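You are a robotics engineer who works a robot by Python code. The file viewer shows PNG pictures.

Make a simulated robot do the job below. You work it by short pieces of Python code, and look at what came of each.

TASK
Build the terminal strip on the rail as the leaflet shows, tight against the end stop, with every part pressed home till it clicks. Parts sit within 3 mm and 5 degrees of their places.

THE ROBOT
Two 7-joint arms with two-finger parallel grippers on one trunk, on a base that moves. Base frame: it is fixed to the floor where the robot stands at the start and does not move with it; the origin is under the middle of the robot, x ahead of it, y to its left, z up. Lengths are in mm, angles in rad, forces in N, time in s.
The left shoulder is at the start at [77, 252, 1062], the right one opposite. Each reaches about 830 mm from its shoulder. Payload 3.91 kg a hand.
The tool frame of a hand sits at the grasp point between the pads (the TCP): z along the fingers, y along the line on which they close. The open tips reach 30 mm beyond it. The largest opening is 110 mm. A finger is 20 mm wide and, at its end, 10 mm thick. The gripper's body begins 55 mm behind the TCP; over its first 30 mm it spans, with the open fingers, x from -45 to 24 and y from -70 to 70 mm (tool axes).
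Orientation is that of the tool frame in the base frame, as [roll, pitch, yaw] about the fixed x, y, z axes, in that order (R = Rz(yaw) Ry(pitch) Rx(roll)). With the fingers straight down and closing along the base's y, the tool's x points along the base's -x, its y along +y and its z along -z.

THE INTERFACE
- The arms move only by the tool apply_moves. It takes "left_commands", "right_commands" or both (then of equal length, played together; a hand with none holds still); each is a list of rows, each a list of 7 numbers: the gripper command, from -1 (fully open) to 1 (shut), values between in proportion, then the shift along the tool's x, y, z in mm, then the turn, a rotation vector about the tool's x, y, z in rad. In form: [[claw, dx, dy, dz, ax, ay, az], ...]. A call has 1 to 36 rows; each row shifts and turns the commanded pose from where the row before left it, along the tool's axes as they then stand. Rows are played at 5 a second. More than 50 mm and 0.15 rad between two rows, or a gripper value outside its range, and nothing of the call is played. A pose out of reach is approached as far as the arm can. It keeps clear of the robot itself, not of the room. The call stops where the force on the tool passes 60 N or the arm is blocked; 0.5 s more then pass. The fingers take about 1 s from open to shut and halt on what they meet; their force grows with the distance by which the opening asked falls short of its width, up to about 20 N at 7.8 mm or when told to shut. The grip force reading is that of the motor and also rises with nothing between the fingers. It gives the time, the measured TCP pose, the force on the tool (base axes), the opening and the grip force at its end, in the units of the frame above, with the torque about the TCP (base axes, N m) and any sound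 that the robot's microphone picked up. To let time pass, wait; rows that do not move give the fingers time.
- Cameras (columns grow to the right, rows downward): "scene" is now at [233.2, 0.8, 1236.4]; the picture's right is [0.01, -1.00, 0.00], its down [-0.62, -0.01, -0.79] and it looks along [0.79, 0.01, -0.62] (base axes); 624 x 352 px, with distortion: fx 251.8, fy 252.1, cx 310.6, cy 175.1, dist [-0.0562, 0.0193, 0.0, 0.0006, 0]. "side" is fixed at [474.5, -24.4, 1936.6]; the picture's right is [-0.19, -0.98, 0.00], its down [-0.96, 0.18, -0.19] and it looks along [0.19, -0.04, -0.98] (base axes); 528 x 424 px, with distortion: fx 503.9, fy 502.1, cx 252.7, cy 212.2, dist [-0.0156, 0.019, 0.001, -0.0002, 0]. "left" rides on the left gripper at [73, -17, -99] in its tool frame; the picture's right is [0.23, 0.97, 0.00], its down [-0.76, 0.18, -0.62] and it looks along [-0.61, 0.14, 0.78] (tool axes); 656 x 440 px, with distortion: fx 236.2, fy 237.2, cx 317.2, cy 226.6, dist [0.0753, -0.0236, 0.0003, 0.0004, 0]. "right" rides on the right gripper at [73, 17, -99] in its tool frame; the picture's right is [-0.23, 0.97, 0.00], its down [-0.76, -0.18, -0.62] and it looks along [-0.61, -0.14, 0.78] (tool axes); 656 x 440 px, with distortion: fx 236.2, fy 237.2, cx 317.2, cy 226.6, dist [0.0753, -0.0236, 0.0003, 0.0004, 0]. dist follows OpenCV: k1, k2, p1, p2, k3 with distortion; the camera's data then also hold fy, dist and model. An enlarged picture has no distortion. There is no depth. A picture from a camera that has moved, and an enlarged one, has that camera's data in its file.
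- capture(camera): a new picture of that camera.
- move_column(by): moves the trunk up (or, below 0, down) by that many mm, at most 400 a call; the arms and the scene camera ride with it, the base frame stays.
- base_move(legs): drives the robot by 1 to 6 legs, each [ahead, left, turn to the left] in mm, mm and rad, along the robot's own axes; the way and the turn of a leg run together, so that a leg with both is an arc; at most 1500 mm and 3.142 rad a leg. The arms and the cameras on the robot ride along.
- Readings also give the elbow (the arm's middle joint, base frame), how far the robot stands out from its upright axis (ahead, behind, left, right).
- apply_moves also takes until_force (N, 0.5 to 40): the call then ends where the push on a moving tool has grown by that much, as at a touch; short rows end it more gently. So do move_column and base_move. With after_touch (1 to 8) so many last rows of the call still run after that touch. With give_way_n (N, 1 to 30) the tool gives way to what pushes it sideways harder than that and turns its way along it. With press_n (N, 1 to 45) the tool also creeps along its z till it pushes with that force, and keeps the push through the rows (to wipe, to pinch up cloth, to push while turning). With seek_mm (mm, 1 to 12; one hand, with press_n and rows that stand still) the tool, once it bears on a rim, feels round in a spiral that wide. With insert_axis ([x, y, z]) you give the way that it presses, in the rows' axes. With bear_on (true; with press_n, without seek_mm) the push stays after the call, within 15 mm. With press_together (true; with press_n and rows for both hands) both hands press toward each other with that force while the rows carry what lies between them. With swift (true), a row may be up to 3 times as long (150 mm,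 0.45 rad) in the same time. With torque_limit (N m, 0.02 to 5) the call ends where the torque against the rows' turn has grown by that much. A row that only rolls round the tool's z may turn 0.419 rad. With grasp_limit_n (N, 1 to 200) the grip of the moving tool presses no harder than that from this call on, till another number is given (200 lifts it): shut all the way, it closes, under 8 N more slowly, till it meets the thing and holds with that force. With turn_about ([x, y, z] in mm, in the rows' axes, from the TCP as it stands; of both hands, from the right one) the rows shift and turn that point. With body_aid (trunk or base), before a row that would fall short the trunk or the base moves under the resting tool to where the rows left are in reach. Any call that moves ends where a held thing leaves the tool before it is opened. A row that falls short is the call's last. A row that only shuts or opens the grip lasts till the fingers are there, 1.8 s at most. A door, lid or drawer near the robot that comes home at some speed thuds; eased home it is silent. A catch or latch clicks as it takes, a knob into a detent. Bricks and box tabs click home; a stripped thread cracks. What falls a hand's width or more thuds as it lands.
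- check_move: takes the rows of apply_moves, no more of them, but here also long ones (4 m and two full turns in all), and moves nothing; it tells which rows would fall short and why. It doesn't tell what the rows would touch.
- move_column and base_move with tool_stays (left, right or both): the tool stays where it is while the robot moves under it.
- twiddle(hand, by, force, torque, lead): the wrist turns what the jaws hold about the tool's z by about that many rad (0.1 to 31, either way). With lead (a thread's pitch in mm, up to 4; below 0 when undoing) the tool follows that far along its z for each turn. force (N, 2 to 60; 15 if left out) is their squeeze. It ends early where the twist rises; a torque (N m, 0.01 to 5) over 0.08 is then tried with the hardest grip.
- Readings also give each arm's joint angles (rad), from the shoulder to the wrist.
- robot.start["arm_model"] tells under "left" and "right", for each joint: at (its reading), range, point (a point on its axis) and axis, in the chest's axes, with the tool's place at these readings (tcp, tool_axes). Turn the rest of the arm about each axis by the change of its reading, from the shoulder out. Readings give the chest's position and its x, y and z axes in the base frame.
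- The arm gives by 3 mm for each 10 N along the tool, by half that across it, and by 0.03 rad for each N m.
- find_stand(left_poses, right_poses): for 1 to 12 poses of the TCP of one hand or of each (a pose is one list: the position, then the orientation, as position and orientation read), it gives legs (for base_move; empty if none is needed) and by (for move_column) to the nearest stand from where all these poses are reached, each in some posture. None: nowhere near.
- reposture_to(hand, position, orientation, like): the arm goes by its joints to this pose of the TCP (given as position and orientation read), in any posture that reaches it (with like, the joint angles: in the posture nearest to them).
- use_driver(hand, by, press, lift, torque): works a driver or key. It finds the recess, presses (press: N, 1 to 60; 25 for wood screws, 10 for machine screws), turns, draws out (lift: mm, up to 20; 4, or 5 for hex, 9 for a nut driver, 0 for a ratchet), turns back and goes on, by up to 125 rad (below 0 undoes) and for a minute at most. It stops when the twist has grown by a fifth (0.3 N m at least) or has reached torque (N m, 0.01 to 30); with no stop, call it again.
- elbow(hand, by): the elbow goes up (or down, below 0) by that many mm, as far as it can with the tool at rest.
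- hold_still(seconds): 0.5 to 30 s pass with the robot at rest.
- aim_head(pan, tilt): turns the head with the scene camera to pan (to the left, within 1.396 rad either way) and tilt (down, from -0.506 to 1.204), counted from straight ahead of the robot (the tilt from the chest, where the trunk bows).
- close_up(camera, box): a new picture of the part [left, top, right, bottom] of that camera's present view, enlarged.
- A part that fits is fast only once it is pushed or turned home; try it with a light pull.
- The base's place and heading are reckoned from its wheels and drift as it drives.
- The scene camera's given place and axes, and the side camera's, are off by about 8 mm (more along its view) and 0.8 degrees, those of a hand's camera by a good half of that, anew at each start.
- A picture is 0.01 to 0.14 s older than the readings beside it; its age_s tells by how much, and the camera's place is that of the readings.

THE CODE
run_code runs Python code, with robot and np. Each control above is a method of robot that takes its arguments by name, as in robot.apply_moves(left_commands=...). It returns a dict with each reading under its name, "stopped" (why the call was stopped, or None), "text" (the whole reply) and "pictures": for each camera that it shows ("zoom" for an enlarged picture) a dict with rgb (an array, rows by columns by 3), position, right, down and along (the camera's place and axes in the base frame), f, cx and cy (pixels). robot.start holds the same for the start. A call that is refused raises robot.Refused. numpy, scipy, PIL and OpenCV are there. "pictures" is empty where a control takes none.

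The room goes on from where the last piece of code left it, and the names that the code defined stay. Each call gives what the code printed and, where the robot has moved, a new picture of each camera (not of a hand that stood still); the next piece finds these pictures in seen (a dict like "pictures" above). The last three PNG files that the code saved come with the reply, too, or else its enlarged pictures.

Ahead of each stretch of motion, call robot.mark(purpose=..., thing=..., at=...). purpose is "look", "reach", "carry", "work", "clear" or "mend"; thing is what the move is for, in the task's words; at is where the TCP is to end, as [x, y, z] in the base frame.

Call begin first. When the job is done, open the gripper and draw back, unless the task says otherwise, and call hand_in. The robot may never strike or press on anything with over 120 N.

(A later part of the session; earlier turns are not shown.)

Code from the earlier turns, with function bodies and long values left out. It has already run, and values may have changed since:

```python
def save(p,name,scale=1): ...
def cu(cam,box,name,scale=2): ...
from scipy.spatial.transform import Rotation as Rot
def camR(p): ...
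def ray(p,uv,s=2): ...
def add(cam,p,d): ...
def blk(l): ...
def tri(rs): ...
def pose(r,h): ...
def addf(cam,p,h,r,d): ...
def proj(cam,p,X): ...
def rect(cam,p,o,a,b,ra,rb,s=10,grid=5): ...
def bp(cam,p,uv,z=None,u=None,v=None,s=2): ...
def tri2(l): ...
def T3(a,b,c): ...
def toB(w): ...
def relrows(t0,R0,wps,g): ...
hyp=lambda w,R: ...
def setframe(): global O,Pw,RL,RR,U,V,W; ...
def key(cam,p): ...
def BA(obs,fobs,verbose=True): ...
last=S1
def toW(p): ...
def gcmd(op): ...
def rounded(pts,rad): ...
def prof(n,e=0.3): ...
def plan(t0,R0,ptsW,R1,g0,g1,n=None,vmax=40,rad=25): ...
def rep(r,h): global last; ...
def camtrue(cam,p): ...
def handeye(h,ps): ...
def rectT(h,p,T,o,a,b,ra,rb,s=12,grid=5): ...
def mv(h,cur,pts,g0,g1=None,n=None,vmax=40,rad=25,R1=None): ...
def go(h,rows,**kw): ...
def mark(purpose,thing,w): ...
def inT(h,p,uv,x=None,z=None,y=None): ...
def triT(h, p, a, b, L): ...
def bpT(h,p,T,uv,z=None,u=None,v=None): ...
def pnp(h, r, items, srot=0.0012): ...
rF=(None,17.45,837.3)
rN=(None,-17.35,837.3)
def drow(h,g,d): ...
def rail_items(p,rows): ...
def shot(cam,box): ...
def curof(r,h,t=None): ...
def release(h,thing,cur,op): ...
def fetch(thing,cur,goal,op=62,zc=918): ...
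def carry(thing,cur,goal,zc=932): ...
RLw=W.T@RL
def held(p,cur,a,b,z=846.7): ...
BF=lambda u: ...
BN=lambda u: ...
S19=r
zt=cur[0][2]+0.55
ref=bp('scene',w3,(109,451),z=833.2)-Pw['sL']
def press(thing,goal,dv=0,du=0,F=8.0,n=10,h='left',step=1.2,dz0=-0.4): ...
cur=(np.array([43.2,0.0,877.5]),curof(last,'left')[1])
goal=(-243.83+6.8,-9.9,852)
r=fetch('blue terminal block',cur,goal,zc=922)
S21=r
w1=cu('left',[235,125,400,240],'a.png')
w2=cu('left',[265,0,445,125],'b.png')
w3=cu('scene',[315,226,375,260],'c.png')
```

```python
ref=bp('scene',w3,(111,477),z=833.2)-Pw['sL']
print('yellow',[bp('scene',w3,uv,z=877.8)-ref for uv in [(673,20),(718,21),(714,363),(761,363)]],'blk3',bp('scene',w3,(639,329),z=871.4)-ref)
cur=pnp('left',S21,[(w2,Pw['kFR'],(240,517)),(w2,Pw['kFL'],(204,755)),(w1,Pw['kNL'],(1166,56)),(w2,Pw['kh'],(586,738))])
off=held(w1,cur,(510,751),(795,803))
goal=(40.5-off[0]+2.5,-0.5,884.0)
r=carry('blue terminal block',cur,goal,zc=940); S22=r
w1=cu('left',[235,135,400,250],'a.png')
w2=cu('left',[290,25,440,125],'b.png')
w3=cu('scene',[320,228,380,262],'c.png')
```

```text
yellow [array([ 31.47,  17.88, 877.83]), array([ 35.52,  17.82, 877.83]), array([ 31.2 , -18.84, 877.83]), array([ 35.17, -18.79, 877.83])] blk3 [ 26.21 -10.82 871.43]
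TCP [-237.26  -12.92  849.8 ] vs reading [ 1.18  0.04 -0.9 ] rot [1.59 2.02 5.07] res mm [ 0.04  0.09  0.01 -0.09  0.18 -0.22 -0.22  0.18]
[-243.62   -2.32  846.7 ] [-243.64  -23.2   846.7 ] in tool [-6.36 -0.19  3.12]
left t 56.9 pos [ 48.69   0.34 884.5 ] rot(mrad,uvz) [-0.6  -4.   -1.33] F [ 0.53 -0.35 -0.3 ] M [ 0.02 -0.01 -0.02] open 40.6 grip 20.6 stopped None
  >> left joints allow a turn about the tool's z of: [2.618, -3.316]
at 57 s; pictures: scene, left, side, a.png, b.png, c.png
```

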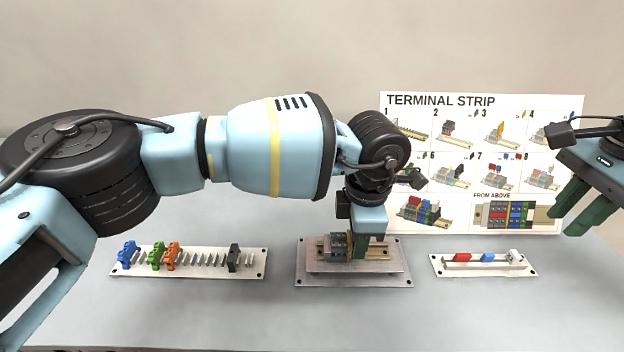

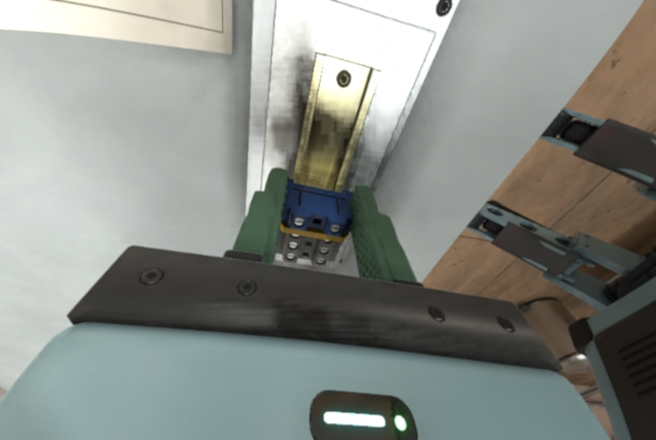

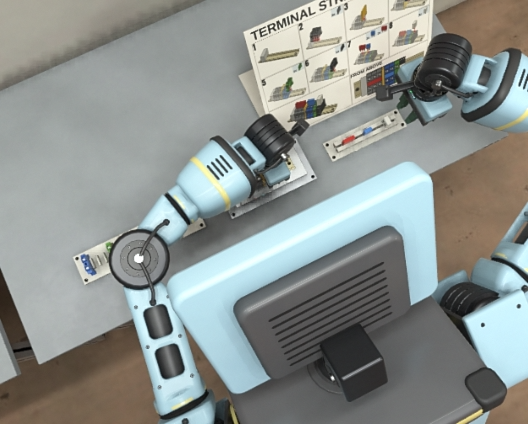

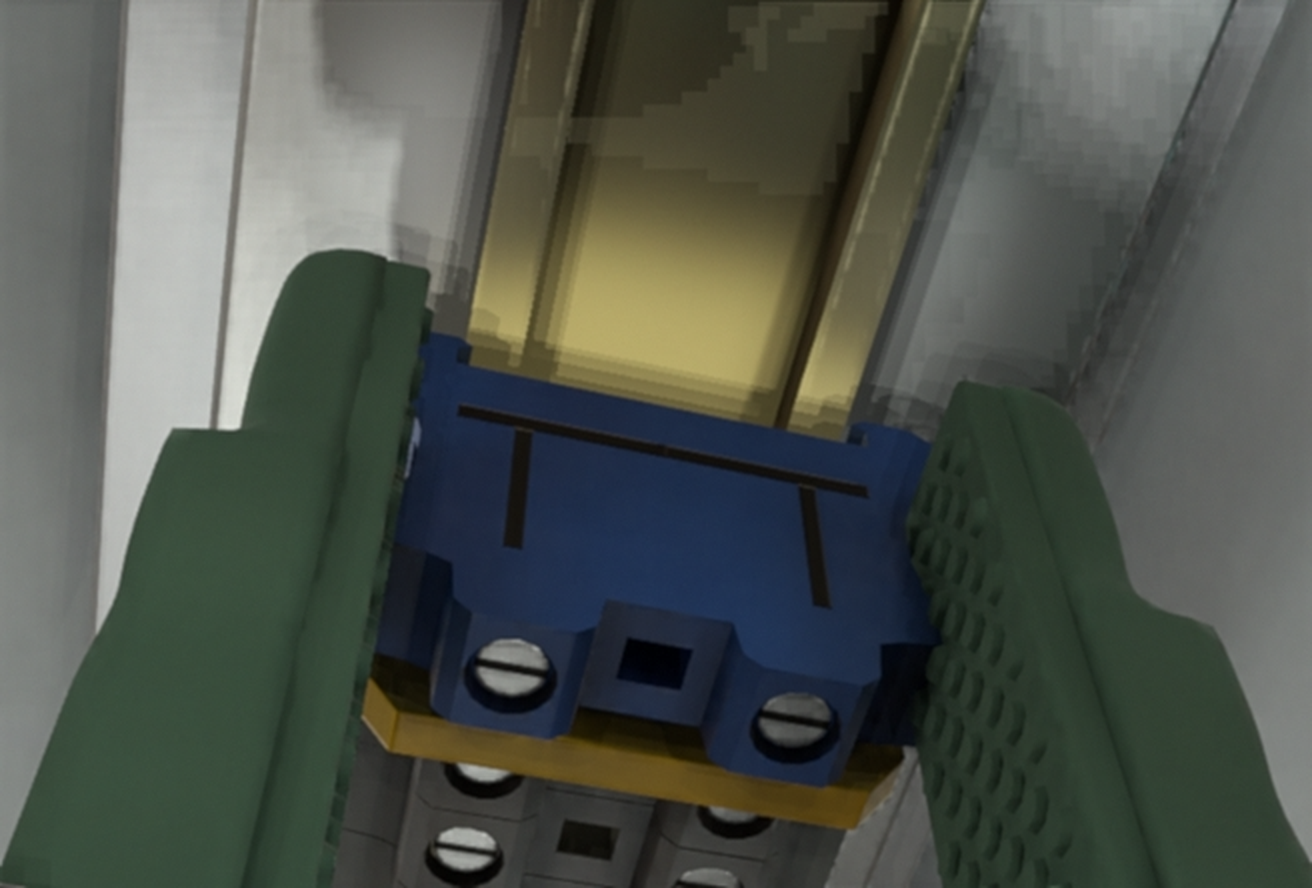

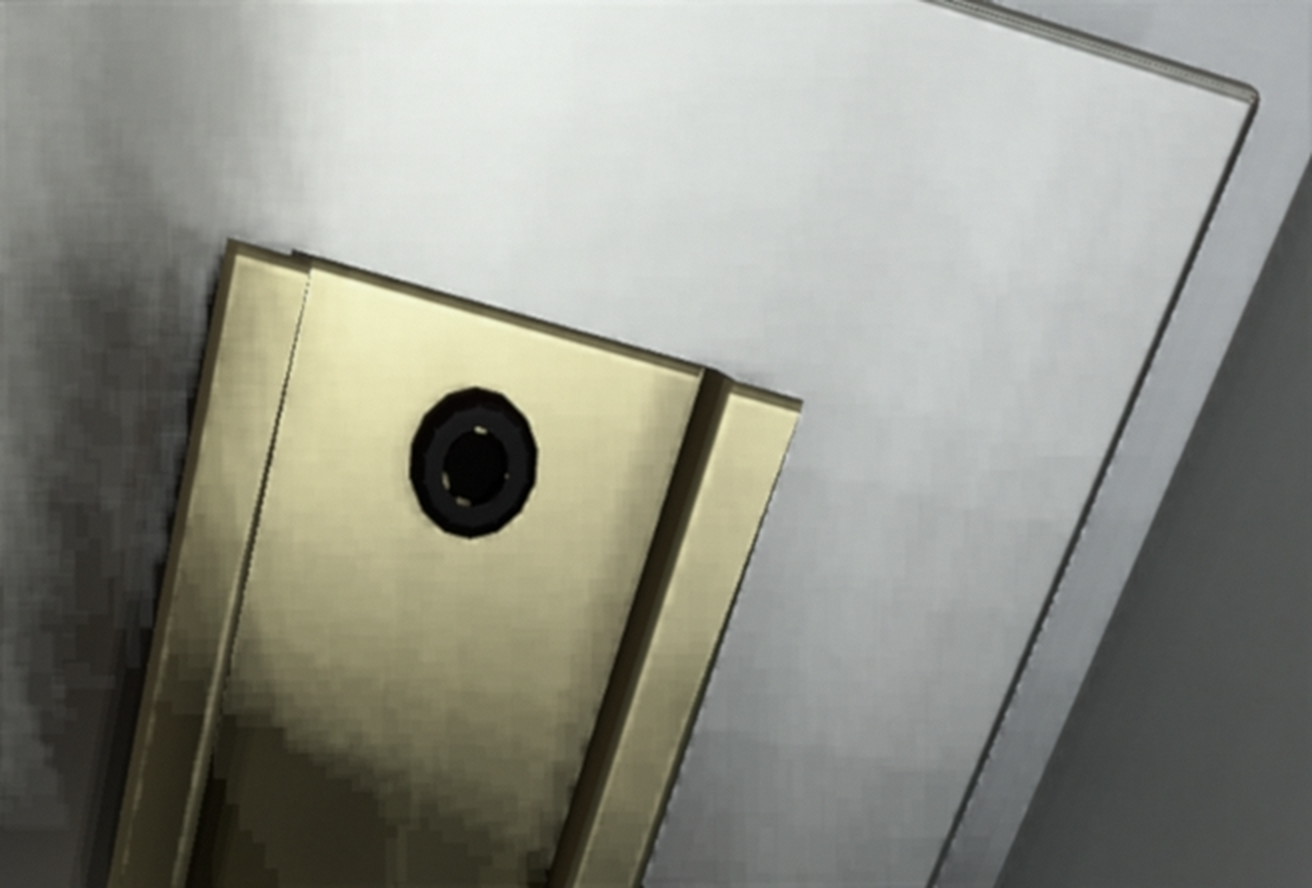

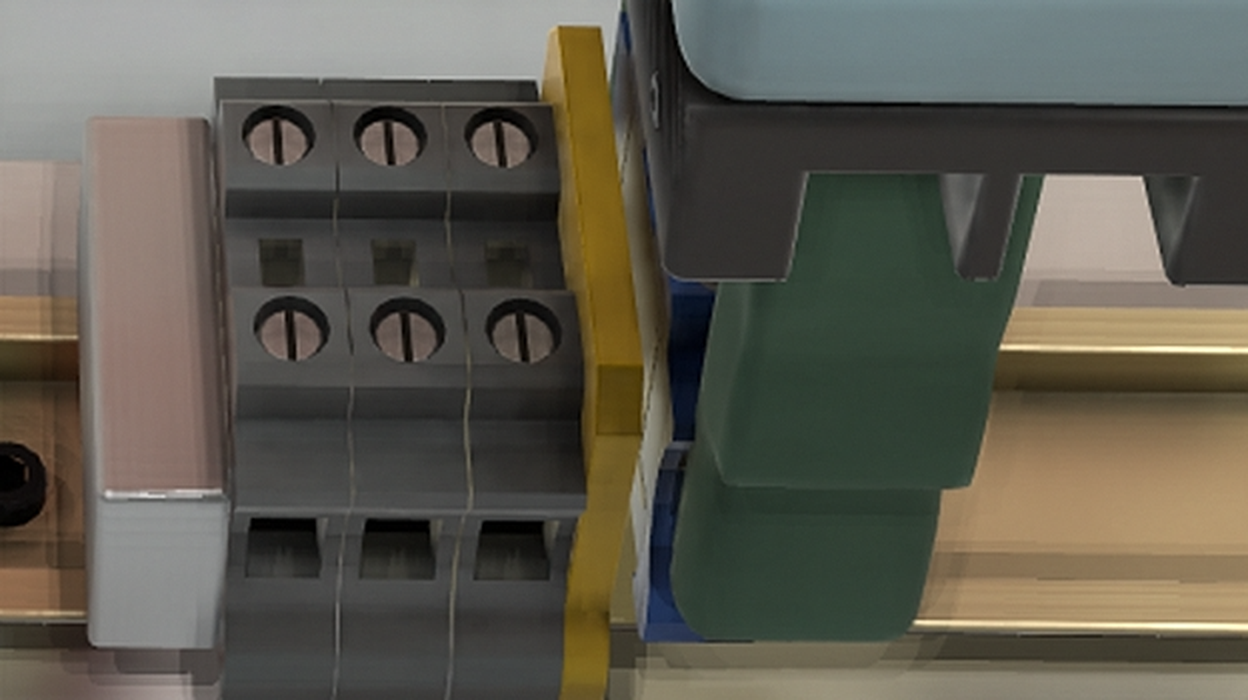

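```python
cur=pnp('left',S22,[(w1,rF,(527,0)),(w1,rF,(467,330)),(w1,rN,(983,0)),(w1,rN,(852,410)),(w2,Pw['sR'],(475,466)),(w2,Pw['rFR'],(228,238)),(w2,Pw['rNR'],(804,401)),(w1,BF(16.05),(464,854))])
def status(cur,off,bar):
    print('held top',cur[0]+cur[1]@off,'held seat',cur[0]+cur[1]@(off+[0,0,34]))
    vb=np.mean([bpT('left',w1,cur,uv,u=cur[0][0]+off[0]+5)[1] for uv in bar]); print('v of block',vb,'(seated one read 0.25)')
status(cur,off,[(459,411),(868,492)])
ref=bp('scene',w3,(522,330),z=871.5)-np.array(BN(26.2)); print(ref)
print('gap',bp('scene',w3,(645,640),z=cur[0][2]-39.5)-ref,bp('scene',w3,(671,441),z=cur[0][2]-11)-ref,bp('scene',w3,(642,434),z=873)-ref)
print(S22['chest position'],S22['chest axes'],toW(S22['right_position']))
```

```text
TCP [ 49.42   0.27 884.31] vs reading [ 0.73 -0.07 -0.19] rot [-0.39 -4.01 -1.62] res mm [-0.18 -0.12 -0.17  0.34 -0.07 -0.18  0.08 -0.08 -0.15  0.11  0.01  0.13]
held top [ 43.06   0.47 881.17] held seat [ 43.2    0.45 847.17]
v of block 0.3131145624959544 (seated one read 0.25)
[0.04 0.4  0.  ]
gap [ 38.22 -24.04 844.81] [ 37.66 -22.92 873.31] [ 35.31 -22.04 873.  ]
[304.6, -152.6, 1084.1] [[0.8224, 0.2219, -0.5238], [-0.2604, 0.9655, 0.0001], [0.5058, 0.1364, 0.8518]] [347.34 -38.37 989.3 ]
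at 57 s; pictures: none, as the robot has not moved
```

```python
r=press('blue terminal block',(47.2,0.2,874.7),dv=-0.1,du=-2.15,F=8,n=11,dz0=-3.5); S23=r
w1=cu('left',[235,135,400,250],'a.png')
w3=cu('scene',[320,228,380,262],'c.png')
```

```text
left t 59.5 pos [ 48.03   0.21 875.1 ] rot(mrad,uvz) [ 1.59 -0.   -2.33] F [-2.39 -3.08  0.8 ] M [-0.03  0.06  0.  ] open 40.6 grip 19.9 stopped stopped in row 10 (left hand): the force on the tool changed by as much as was asked; the commanded pose now lies on the row's line, as far along as the tool got
  >> left joints allow a turn about the tool's z of: [2.618, -3.316]
  >> heard: snap
  >> stopped in row 10 (left hand): the force on the tool changed by as much as was asked; the commanded pose now lies on the row's line, as far along as the tool got
at 60 s; pictures: scene, left, side, a.png, c.png
```

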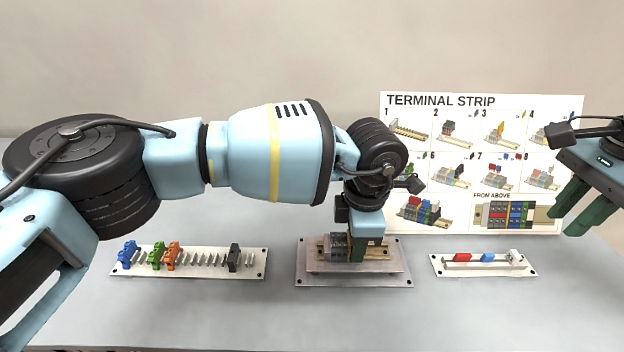

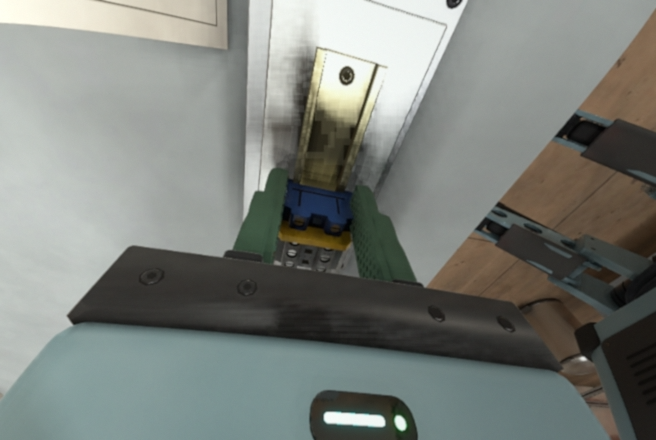

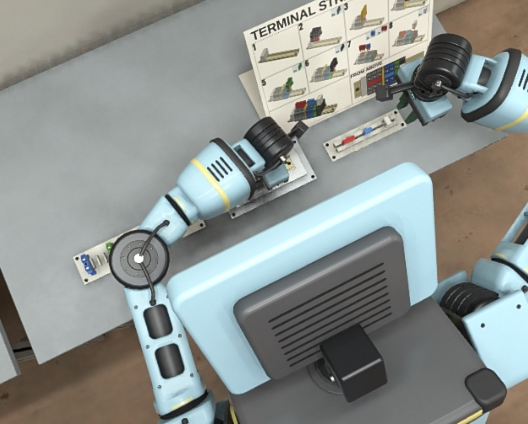

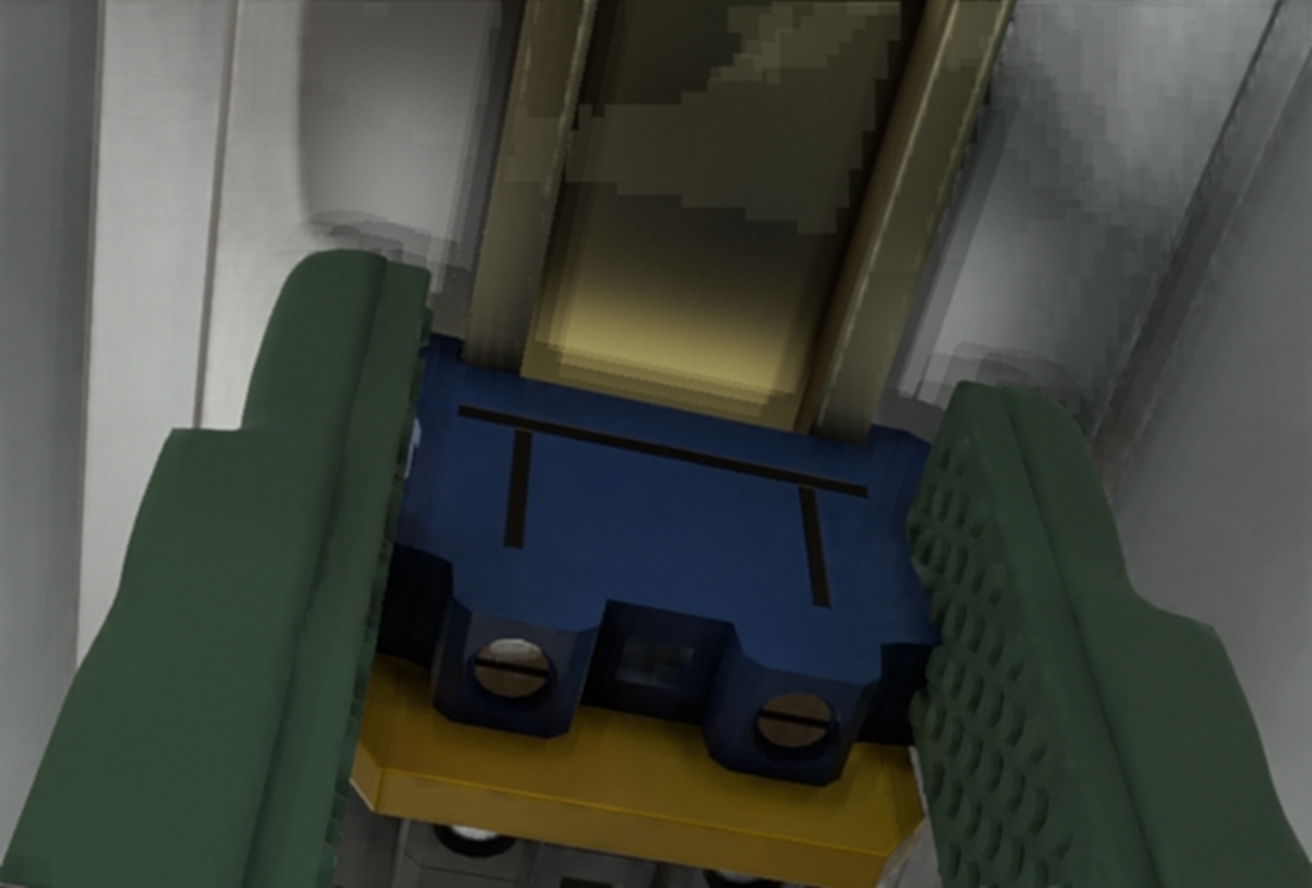

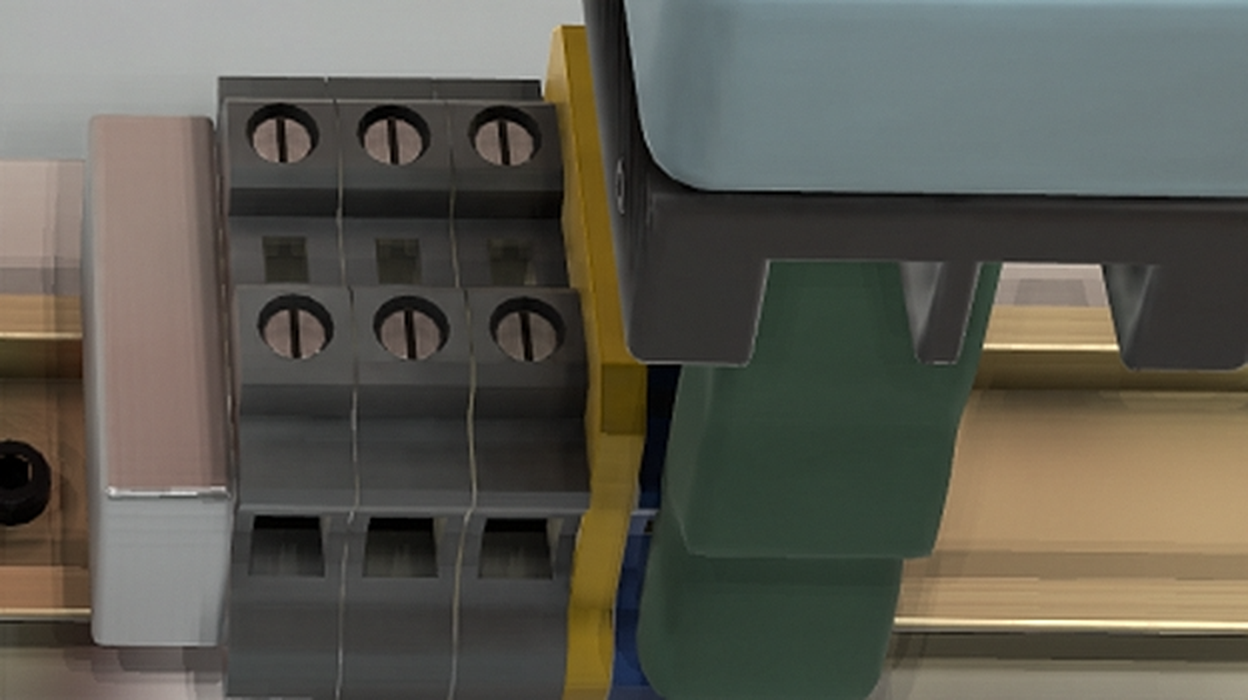

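```python
def Rw(m): return Rot.from_rotvec(np.array(m)/1000).as_matrix()@RLw
cur=(np.array([47.3,0.5,874.6]),Rw((1,-1.5,-2)))
release('left','blue terminal block',cur,62)
goal=(-393.5+7.0,-9.9,852.5)
r=fetch('blue terminal block',cur,goal,zc=924); S24=r
w1=cu('left',[235,125,400,240],'a.png')
w2=cu('left',[265,0,445,125],'b.png')
w3=cu('scene',[320,226,380,260],'c.png')
```

```text
left t 60.0 pos [ 48.11   1.64 874.1 ] rot(mrad,uvz) [ 1.59 -0.   -2.33] F [ 0.05 -0.95 -0.9 ] M [0.02 0.   0.01] open 61.2 grip 0.0 stopped None
  >> left joints allow a turn about the tool's z of: [2.618, -3.316]
left t 64.1 pos [-383.83   -9.69  852.2 ] rot(mrad,uvz) [ 1.59 -0.   -4.33] F [ 0.18  0.68 -0.6 ] M [-0.01 -0.03 -0.01] open 40.7 grip 20.0 stopped None
  >> left joints allow a turn about the tool's z of: [2.094, -3.84]
at 64 s; pictures: scene, left, side, a.png, b.png, c.png
```

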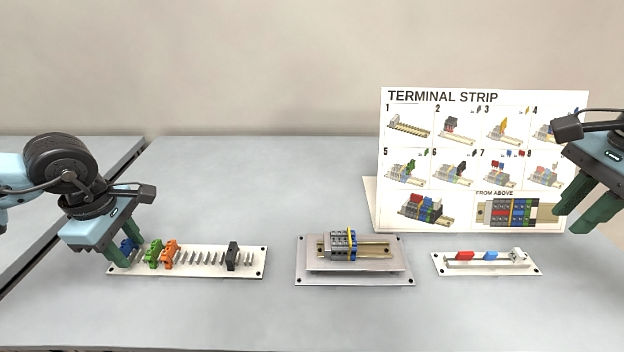

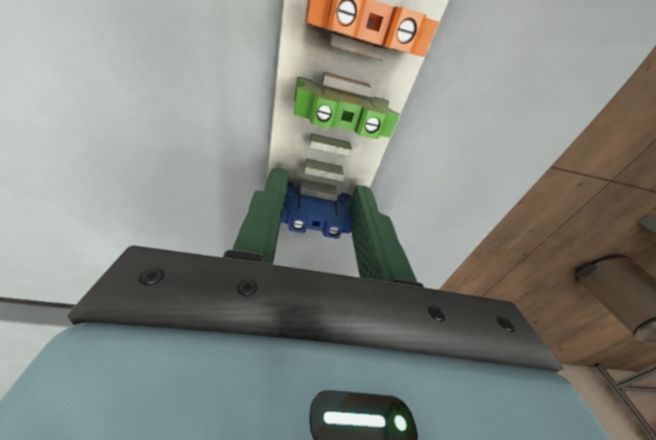

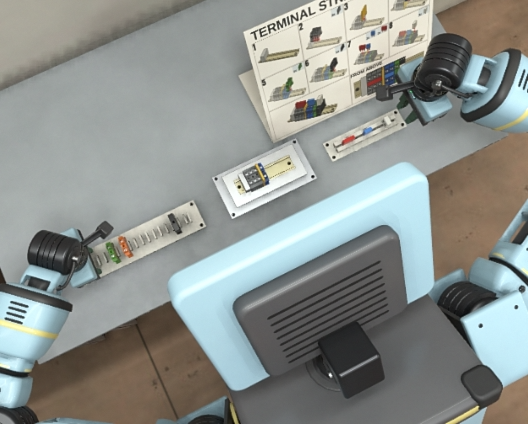

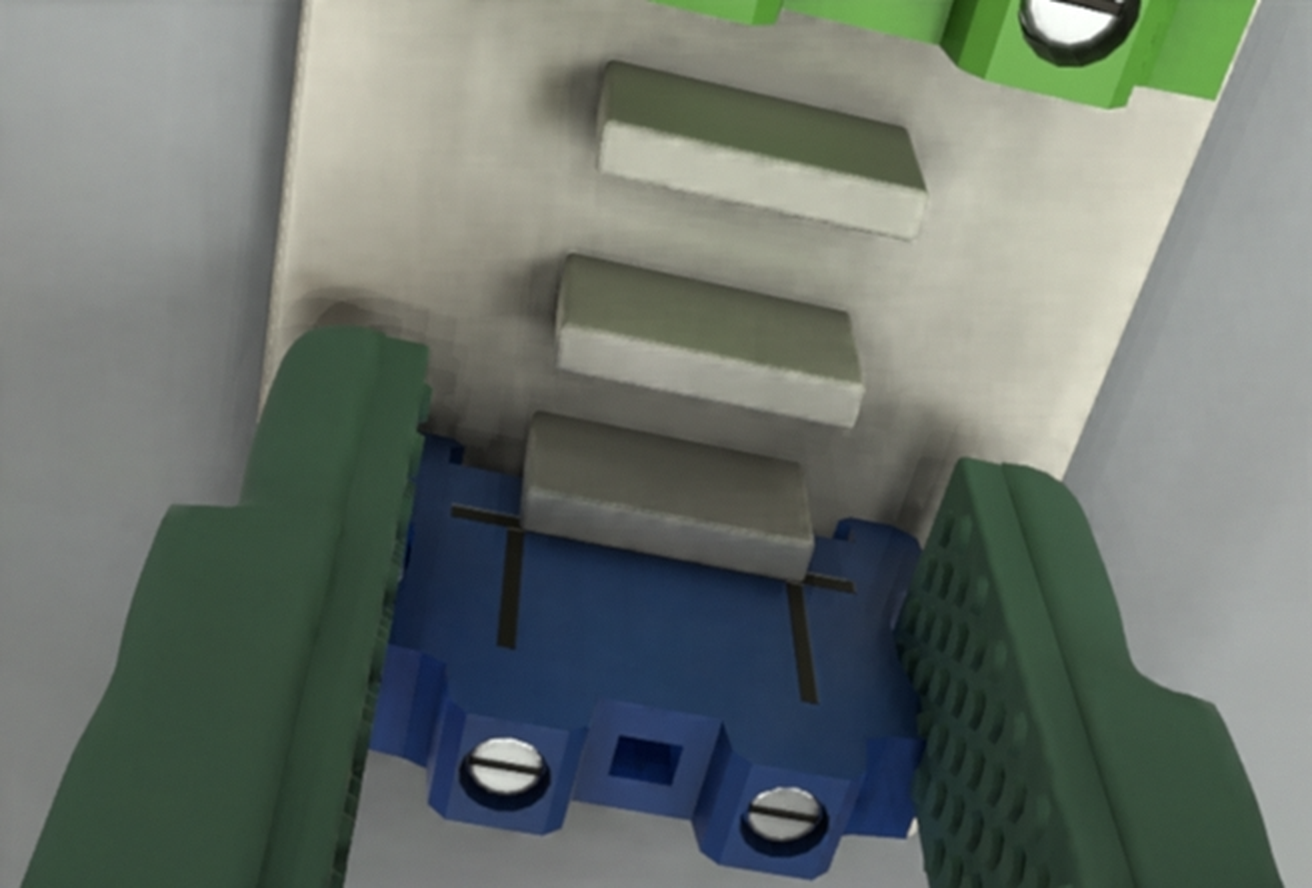

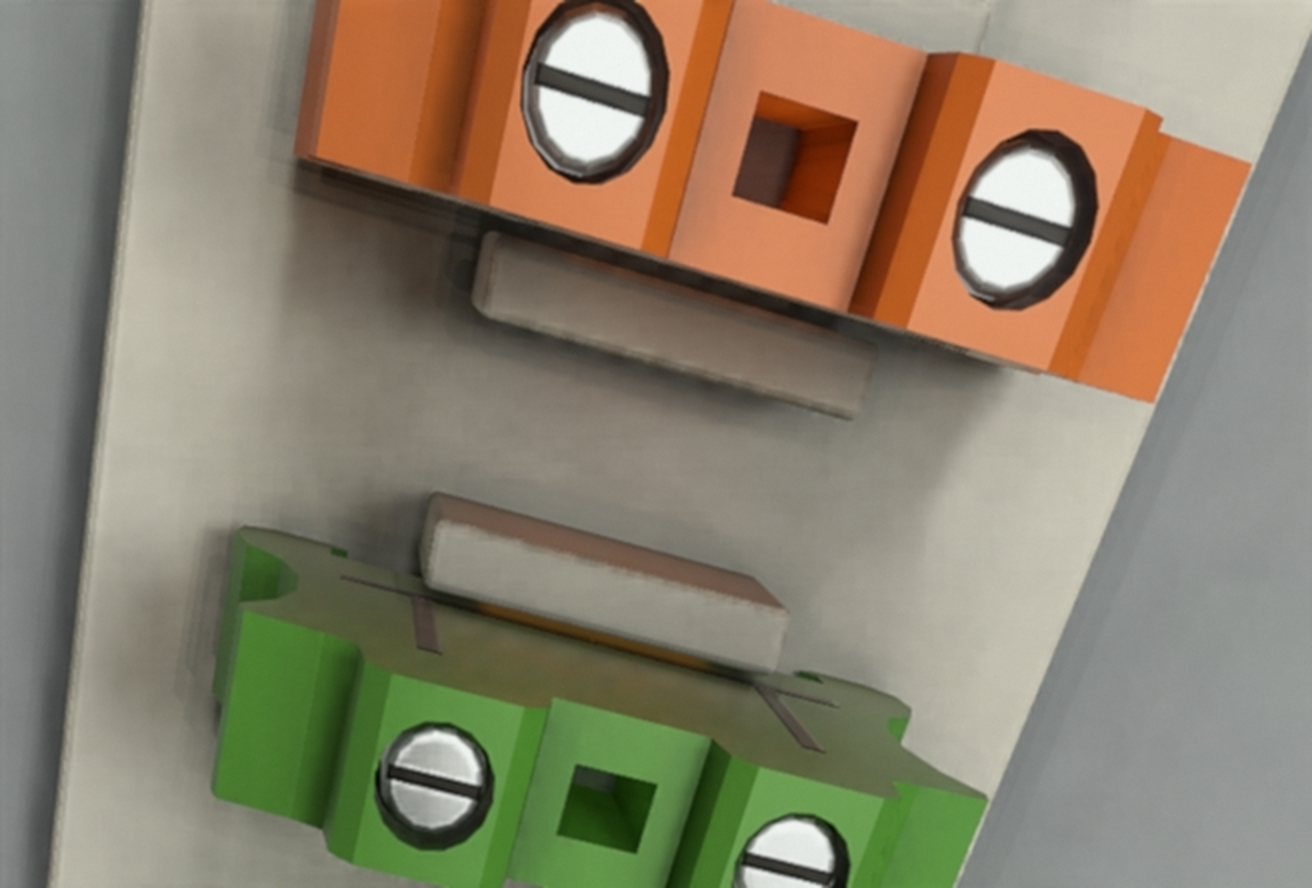

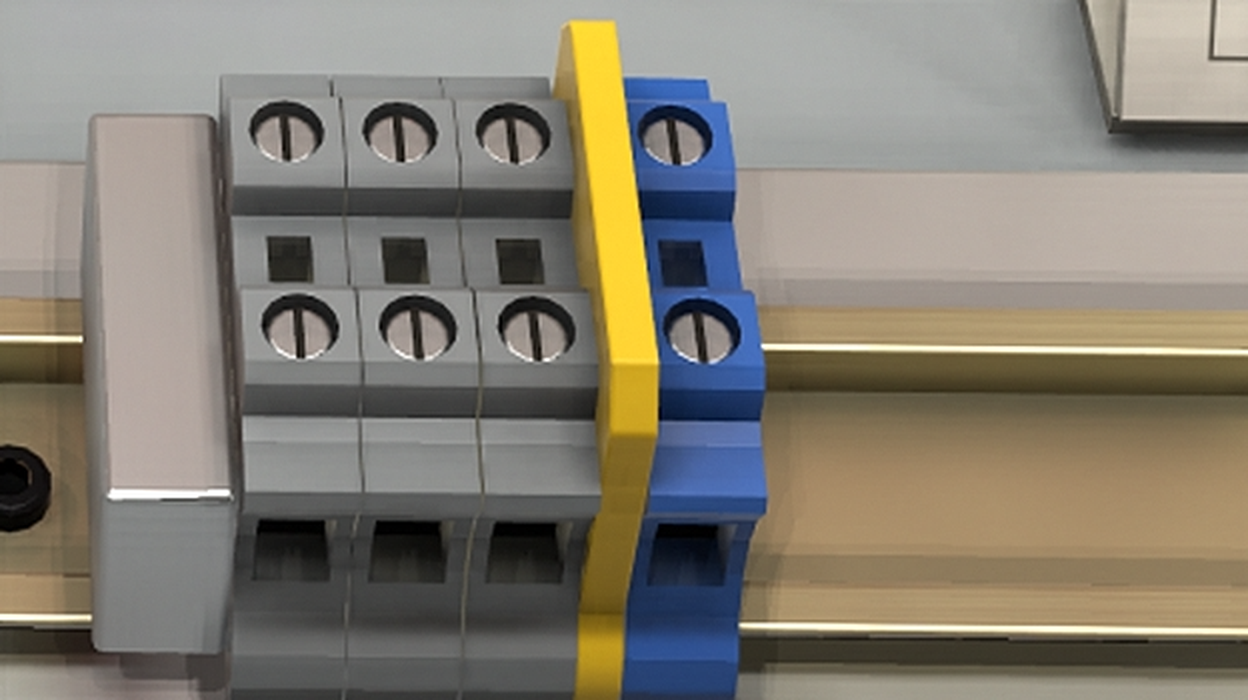

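```python
ref=bp('scene',w3,(537,329),z=871.5)-np.array(BN(26.2))
print('blue1',bp('scene',w3,(702,331),z=871.5)-ref,bp('scene',w3,(675,136),z=871.5)-ref)
cur=pnp('left',S24,[(w2,Pw['orf'],(595,90)),(w2,Pw['orn'],(1025,220)),(w2,Pw['grf'],(435,786))])
off=held(w1,cur,(505,773),(784,821))
goal=(50.7-off[0]+2.5,-0.3,885.0)
r=carry('blue terminal block',(cur[0],Rw((1.3,-0.7,-3))),goal,zc=942); S25=r
w1=cu('left',[235,135,400,250],'a.png')
w2=cu('left',[290,45,440,145],'b.png')
w3=cu('scene',[325,228,385,262],'c.png')
```

```text
blue1 [ 40.46 -10.47 871.5 ] [ 40.58  10.43 871.5 ]
TCP [-383.48   -9.44  851.74] vs reading [ 0.35  0.26 -0.46] rot [ 1.58 -0.   -4.76] res mm [ 0.02 -0.13  0.01  0.21 -0.04 -0.09]
[-393.27    1.07  846.7 ] [-393.28  -19.86  846.7 ] in tool [-9.8   0.01  5.04]
left t 67.8 pos [ 61.77  -0.71 883.7 ] rot(mrad,uvz) [ 1.59 -0.   -2.33] F [ 0.24 -0.27 -0.2 ] M [ 0.02 -0.01  0.04] open 40.7 grip 19.5 stopped None
  >> left joints allow a turn about the tool's z of: [2.618, -3.316]
at 68 s; pictures: scene, left, side, a.png, b.png, c.png
```

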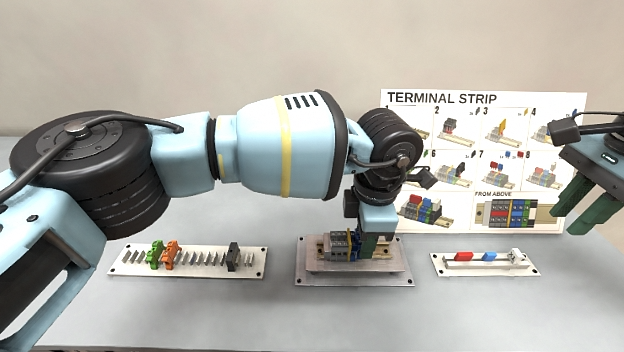

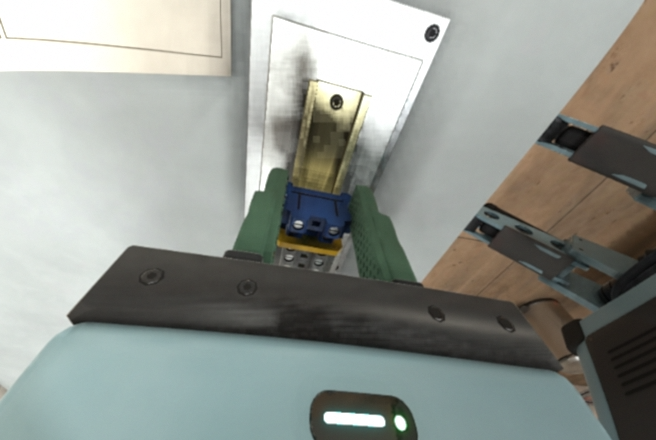

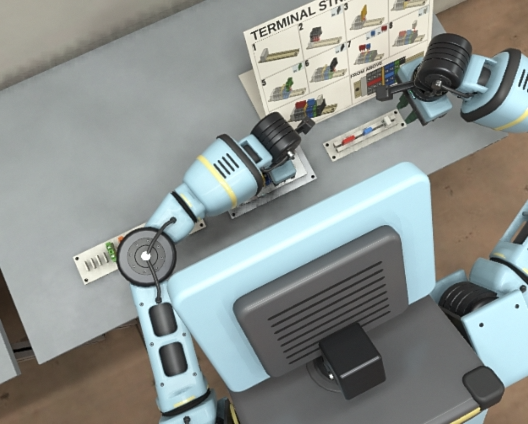

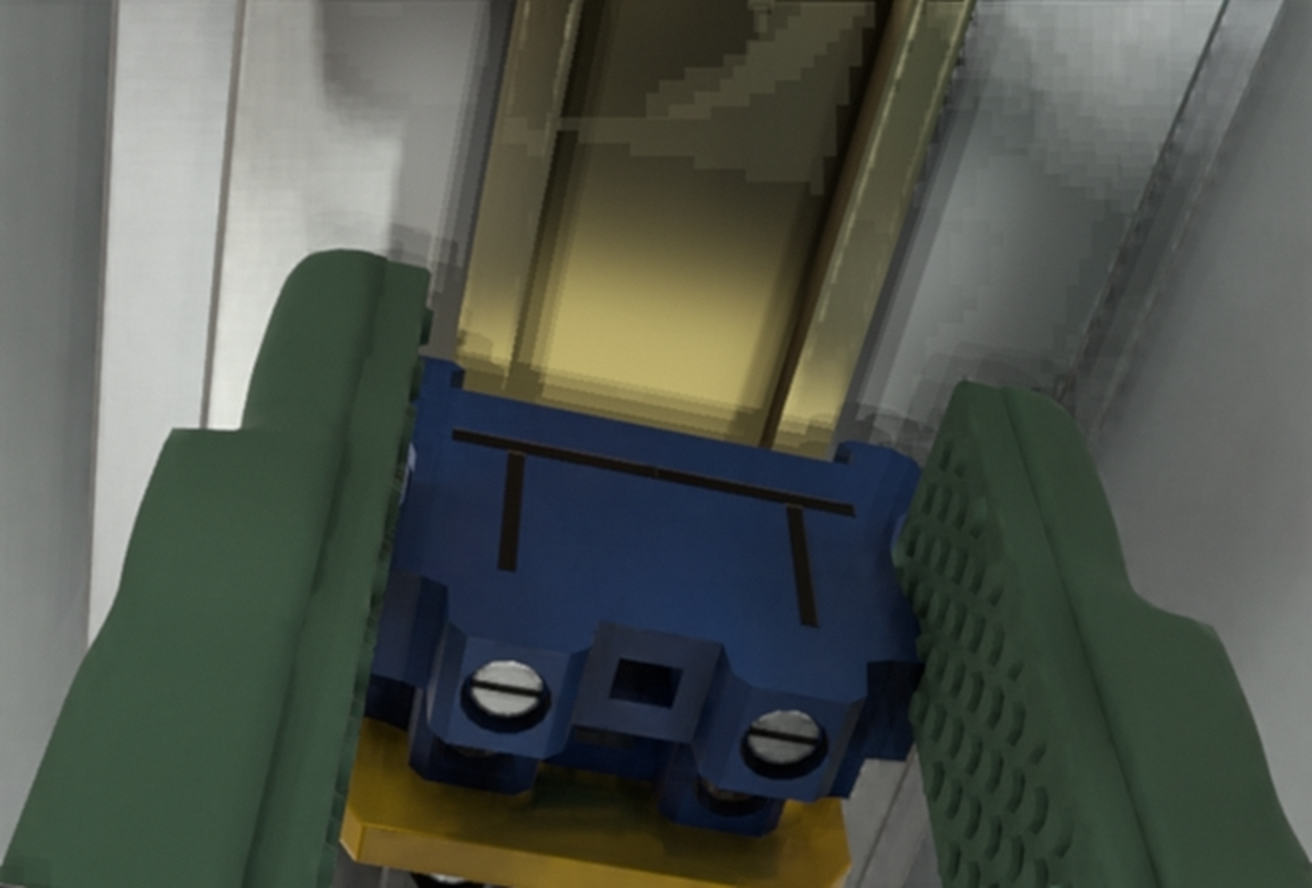

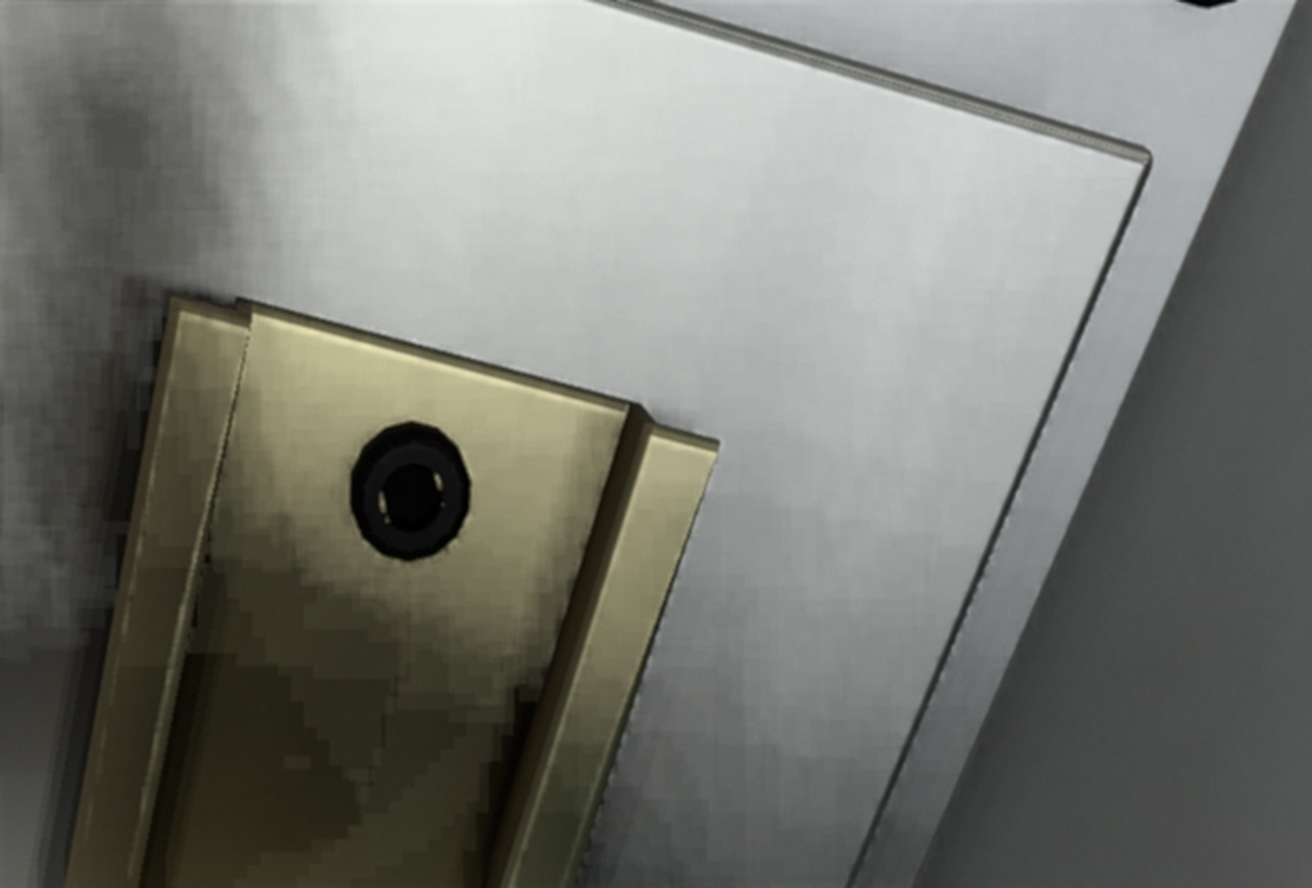

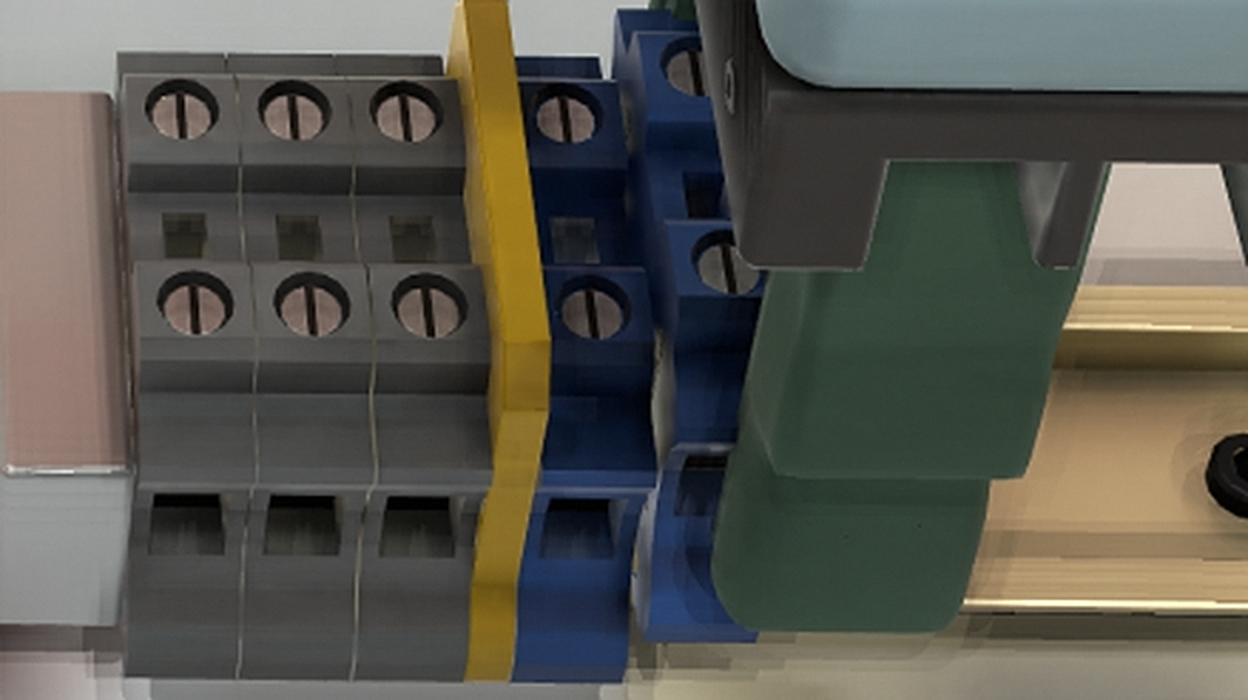

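```python
cur=pnp('left',S25,[(w1,rF,(515,0)),(w1,rF,(456,340)),(w1,rN,(974,0)),(w1,rN,(838,425)),(w2,Pw['sR'],(411,496)),(w2,Pw['rFR'],(169,296)),(w2,Pw['rNR'],(720,441))])
status(cur,off,[(453,435),(854,511)])
ref=bp('scene',w3,(592,308),z=871.5)-np.array(BN(40.5)); print(ref)
print('scene: held screw',bp('scene',w3,(730,262),z=cur[0][2]-5)-ref,'foot L',bp('scene',w3,(646,641),z=cur[0][2]-41.5)-ref,'neighbour foot R',bp('scene',w3,(626,683),z=835)-ref)
```

```text
TCP [ 60.88  -0.8  882.98] vs reading [-0.89 -0.09 -0.72] rot [ 1.57 -0.07 -3.21] res mm [-0.09  0.05 -0.2   0.18 -0.1  -0.19  0.09 -0.04 -0.05  0.22]
held top [ 51.08  -0.77 877.95] held seat [ 51.09  -0.72 843.95]
v of block -0.6438880224546555 (seated one read 0.25)
[0.03 0.33 0.  ]
scene: held screw [ 51.75 -10.24 877.98] foot L [ 46.92 -23.99 841.48] neighbour foot R [ 45.85 -24.13 835.  ]
at 68 s; pictures: none, as the robot has not moved
```

```python
r=press('blue terminal block',(60.5,0,876.5),dv=0.75,du=-0.4,F=8,n=11,dz0=-1.2); S26=r
w3=cu('scene',[325,228,385,262],'c.png')
```

```text
left t 70.7 pos [ 61.62   1.4  877.3 ] rot(mrad,uvz) [-3.59  0.   -2.33] F [ 0.46 -1.37  0.4 ] M [-0.04  0.01  0.01] open 40.7 grip 19.6 stopped stopped in row 12 (left hand): the force on the tool changed by as much as was asked; the commanded pose now lies on the row's line, as far along as the tool got
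  >> left joints allow a turn about the tool's z of: [2.618, -3.316]
  >> heard: snap
  >> stopped in row 12 (left hand): the force on the tool changed by as much as was asked; the commanded pose now lies on the row's line, as far along as the tool got
at 71 s; pictures: scene, left, side, c.png
```

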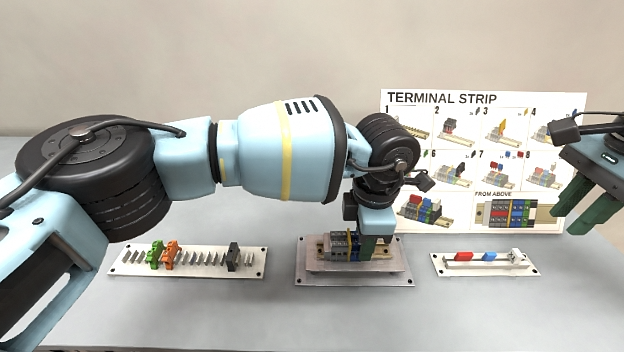

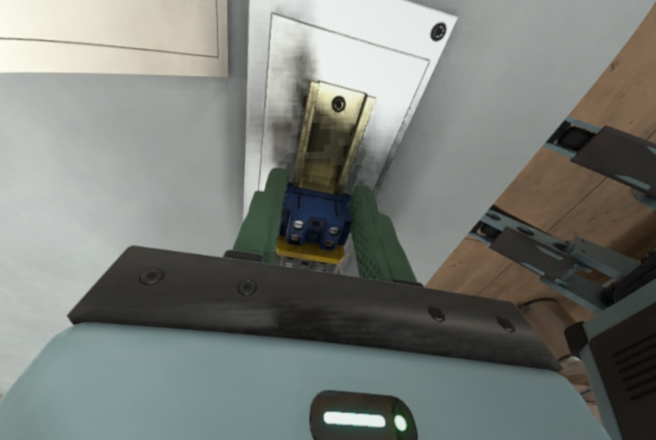

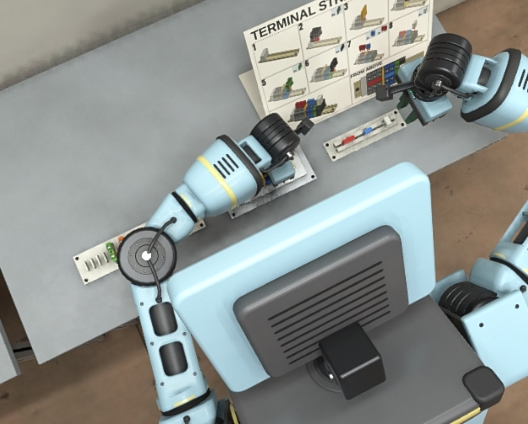

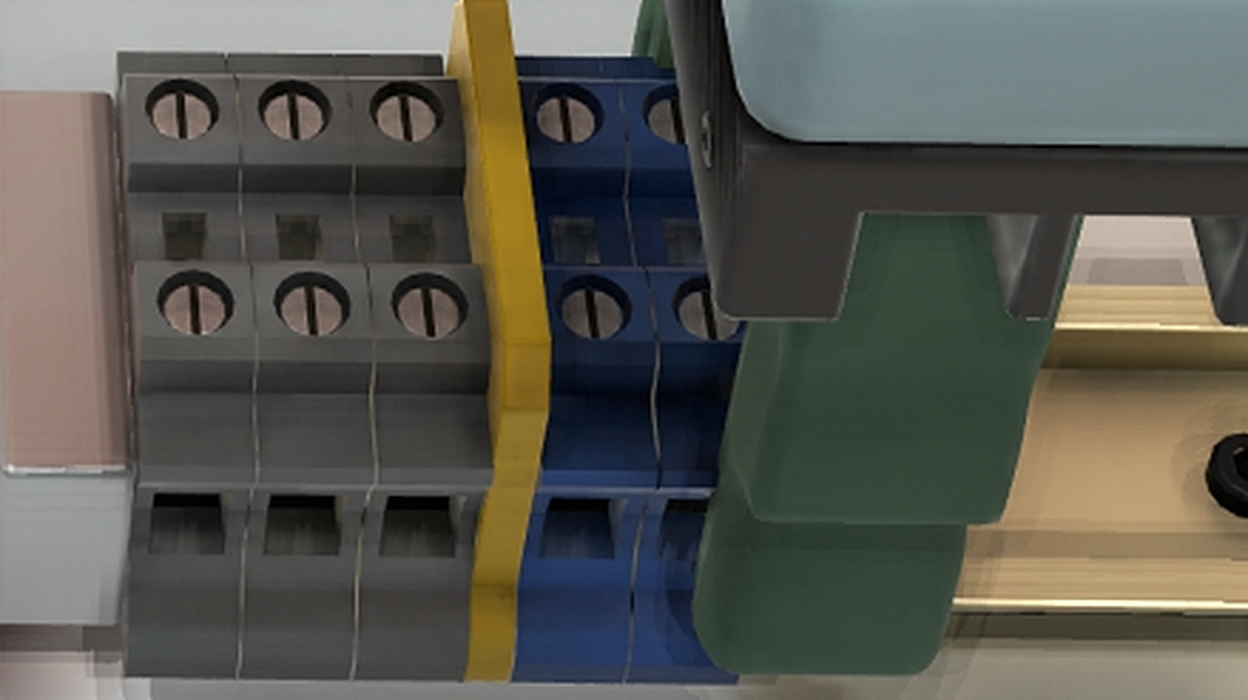

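```python
cur=(np.array([60.6,0.3,876.6]),Rw((-0.5,0,-1.5)))
release('left','blue terminal block',cur,62)
goal=(-333.7+6.8,-9.9,852.3)
r=fetch('green terminal block',cur,goal,zc=926); S27=r
w1=cu('left',[235,125,400,240],'a.png')
w3=cu('scene',[320,226,380,260],'c.png')
```

```text
left t 71.2 pos [ 61.52   1.43 877.2 ] rot(mrad,uvz) [-3.59  0.   -2.33] F [-0.37 -0.21 -0.9 ] M [0.   0.01 0.  ] open 61.7 grip 0.0 stopped None
  >> left joints allow a turn about the tool's z of: [2.618, -3.316]
left t 75.3 pos [-328.   -10.5  851.5] rot(mrad,uvz) [0.41 1.   2.67] F [0.61 0.35 0.8 ] M [-0.01 -0.02 -0.02] open 40.5 grip 20.1 stopped None
  >> left joints allow a turn about the tool's z of: [2.269, -3.665]
at 75 s; pictures: scene, left, side, a.png, c.png
```

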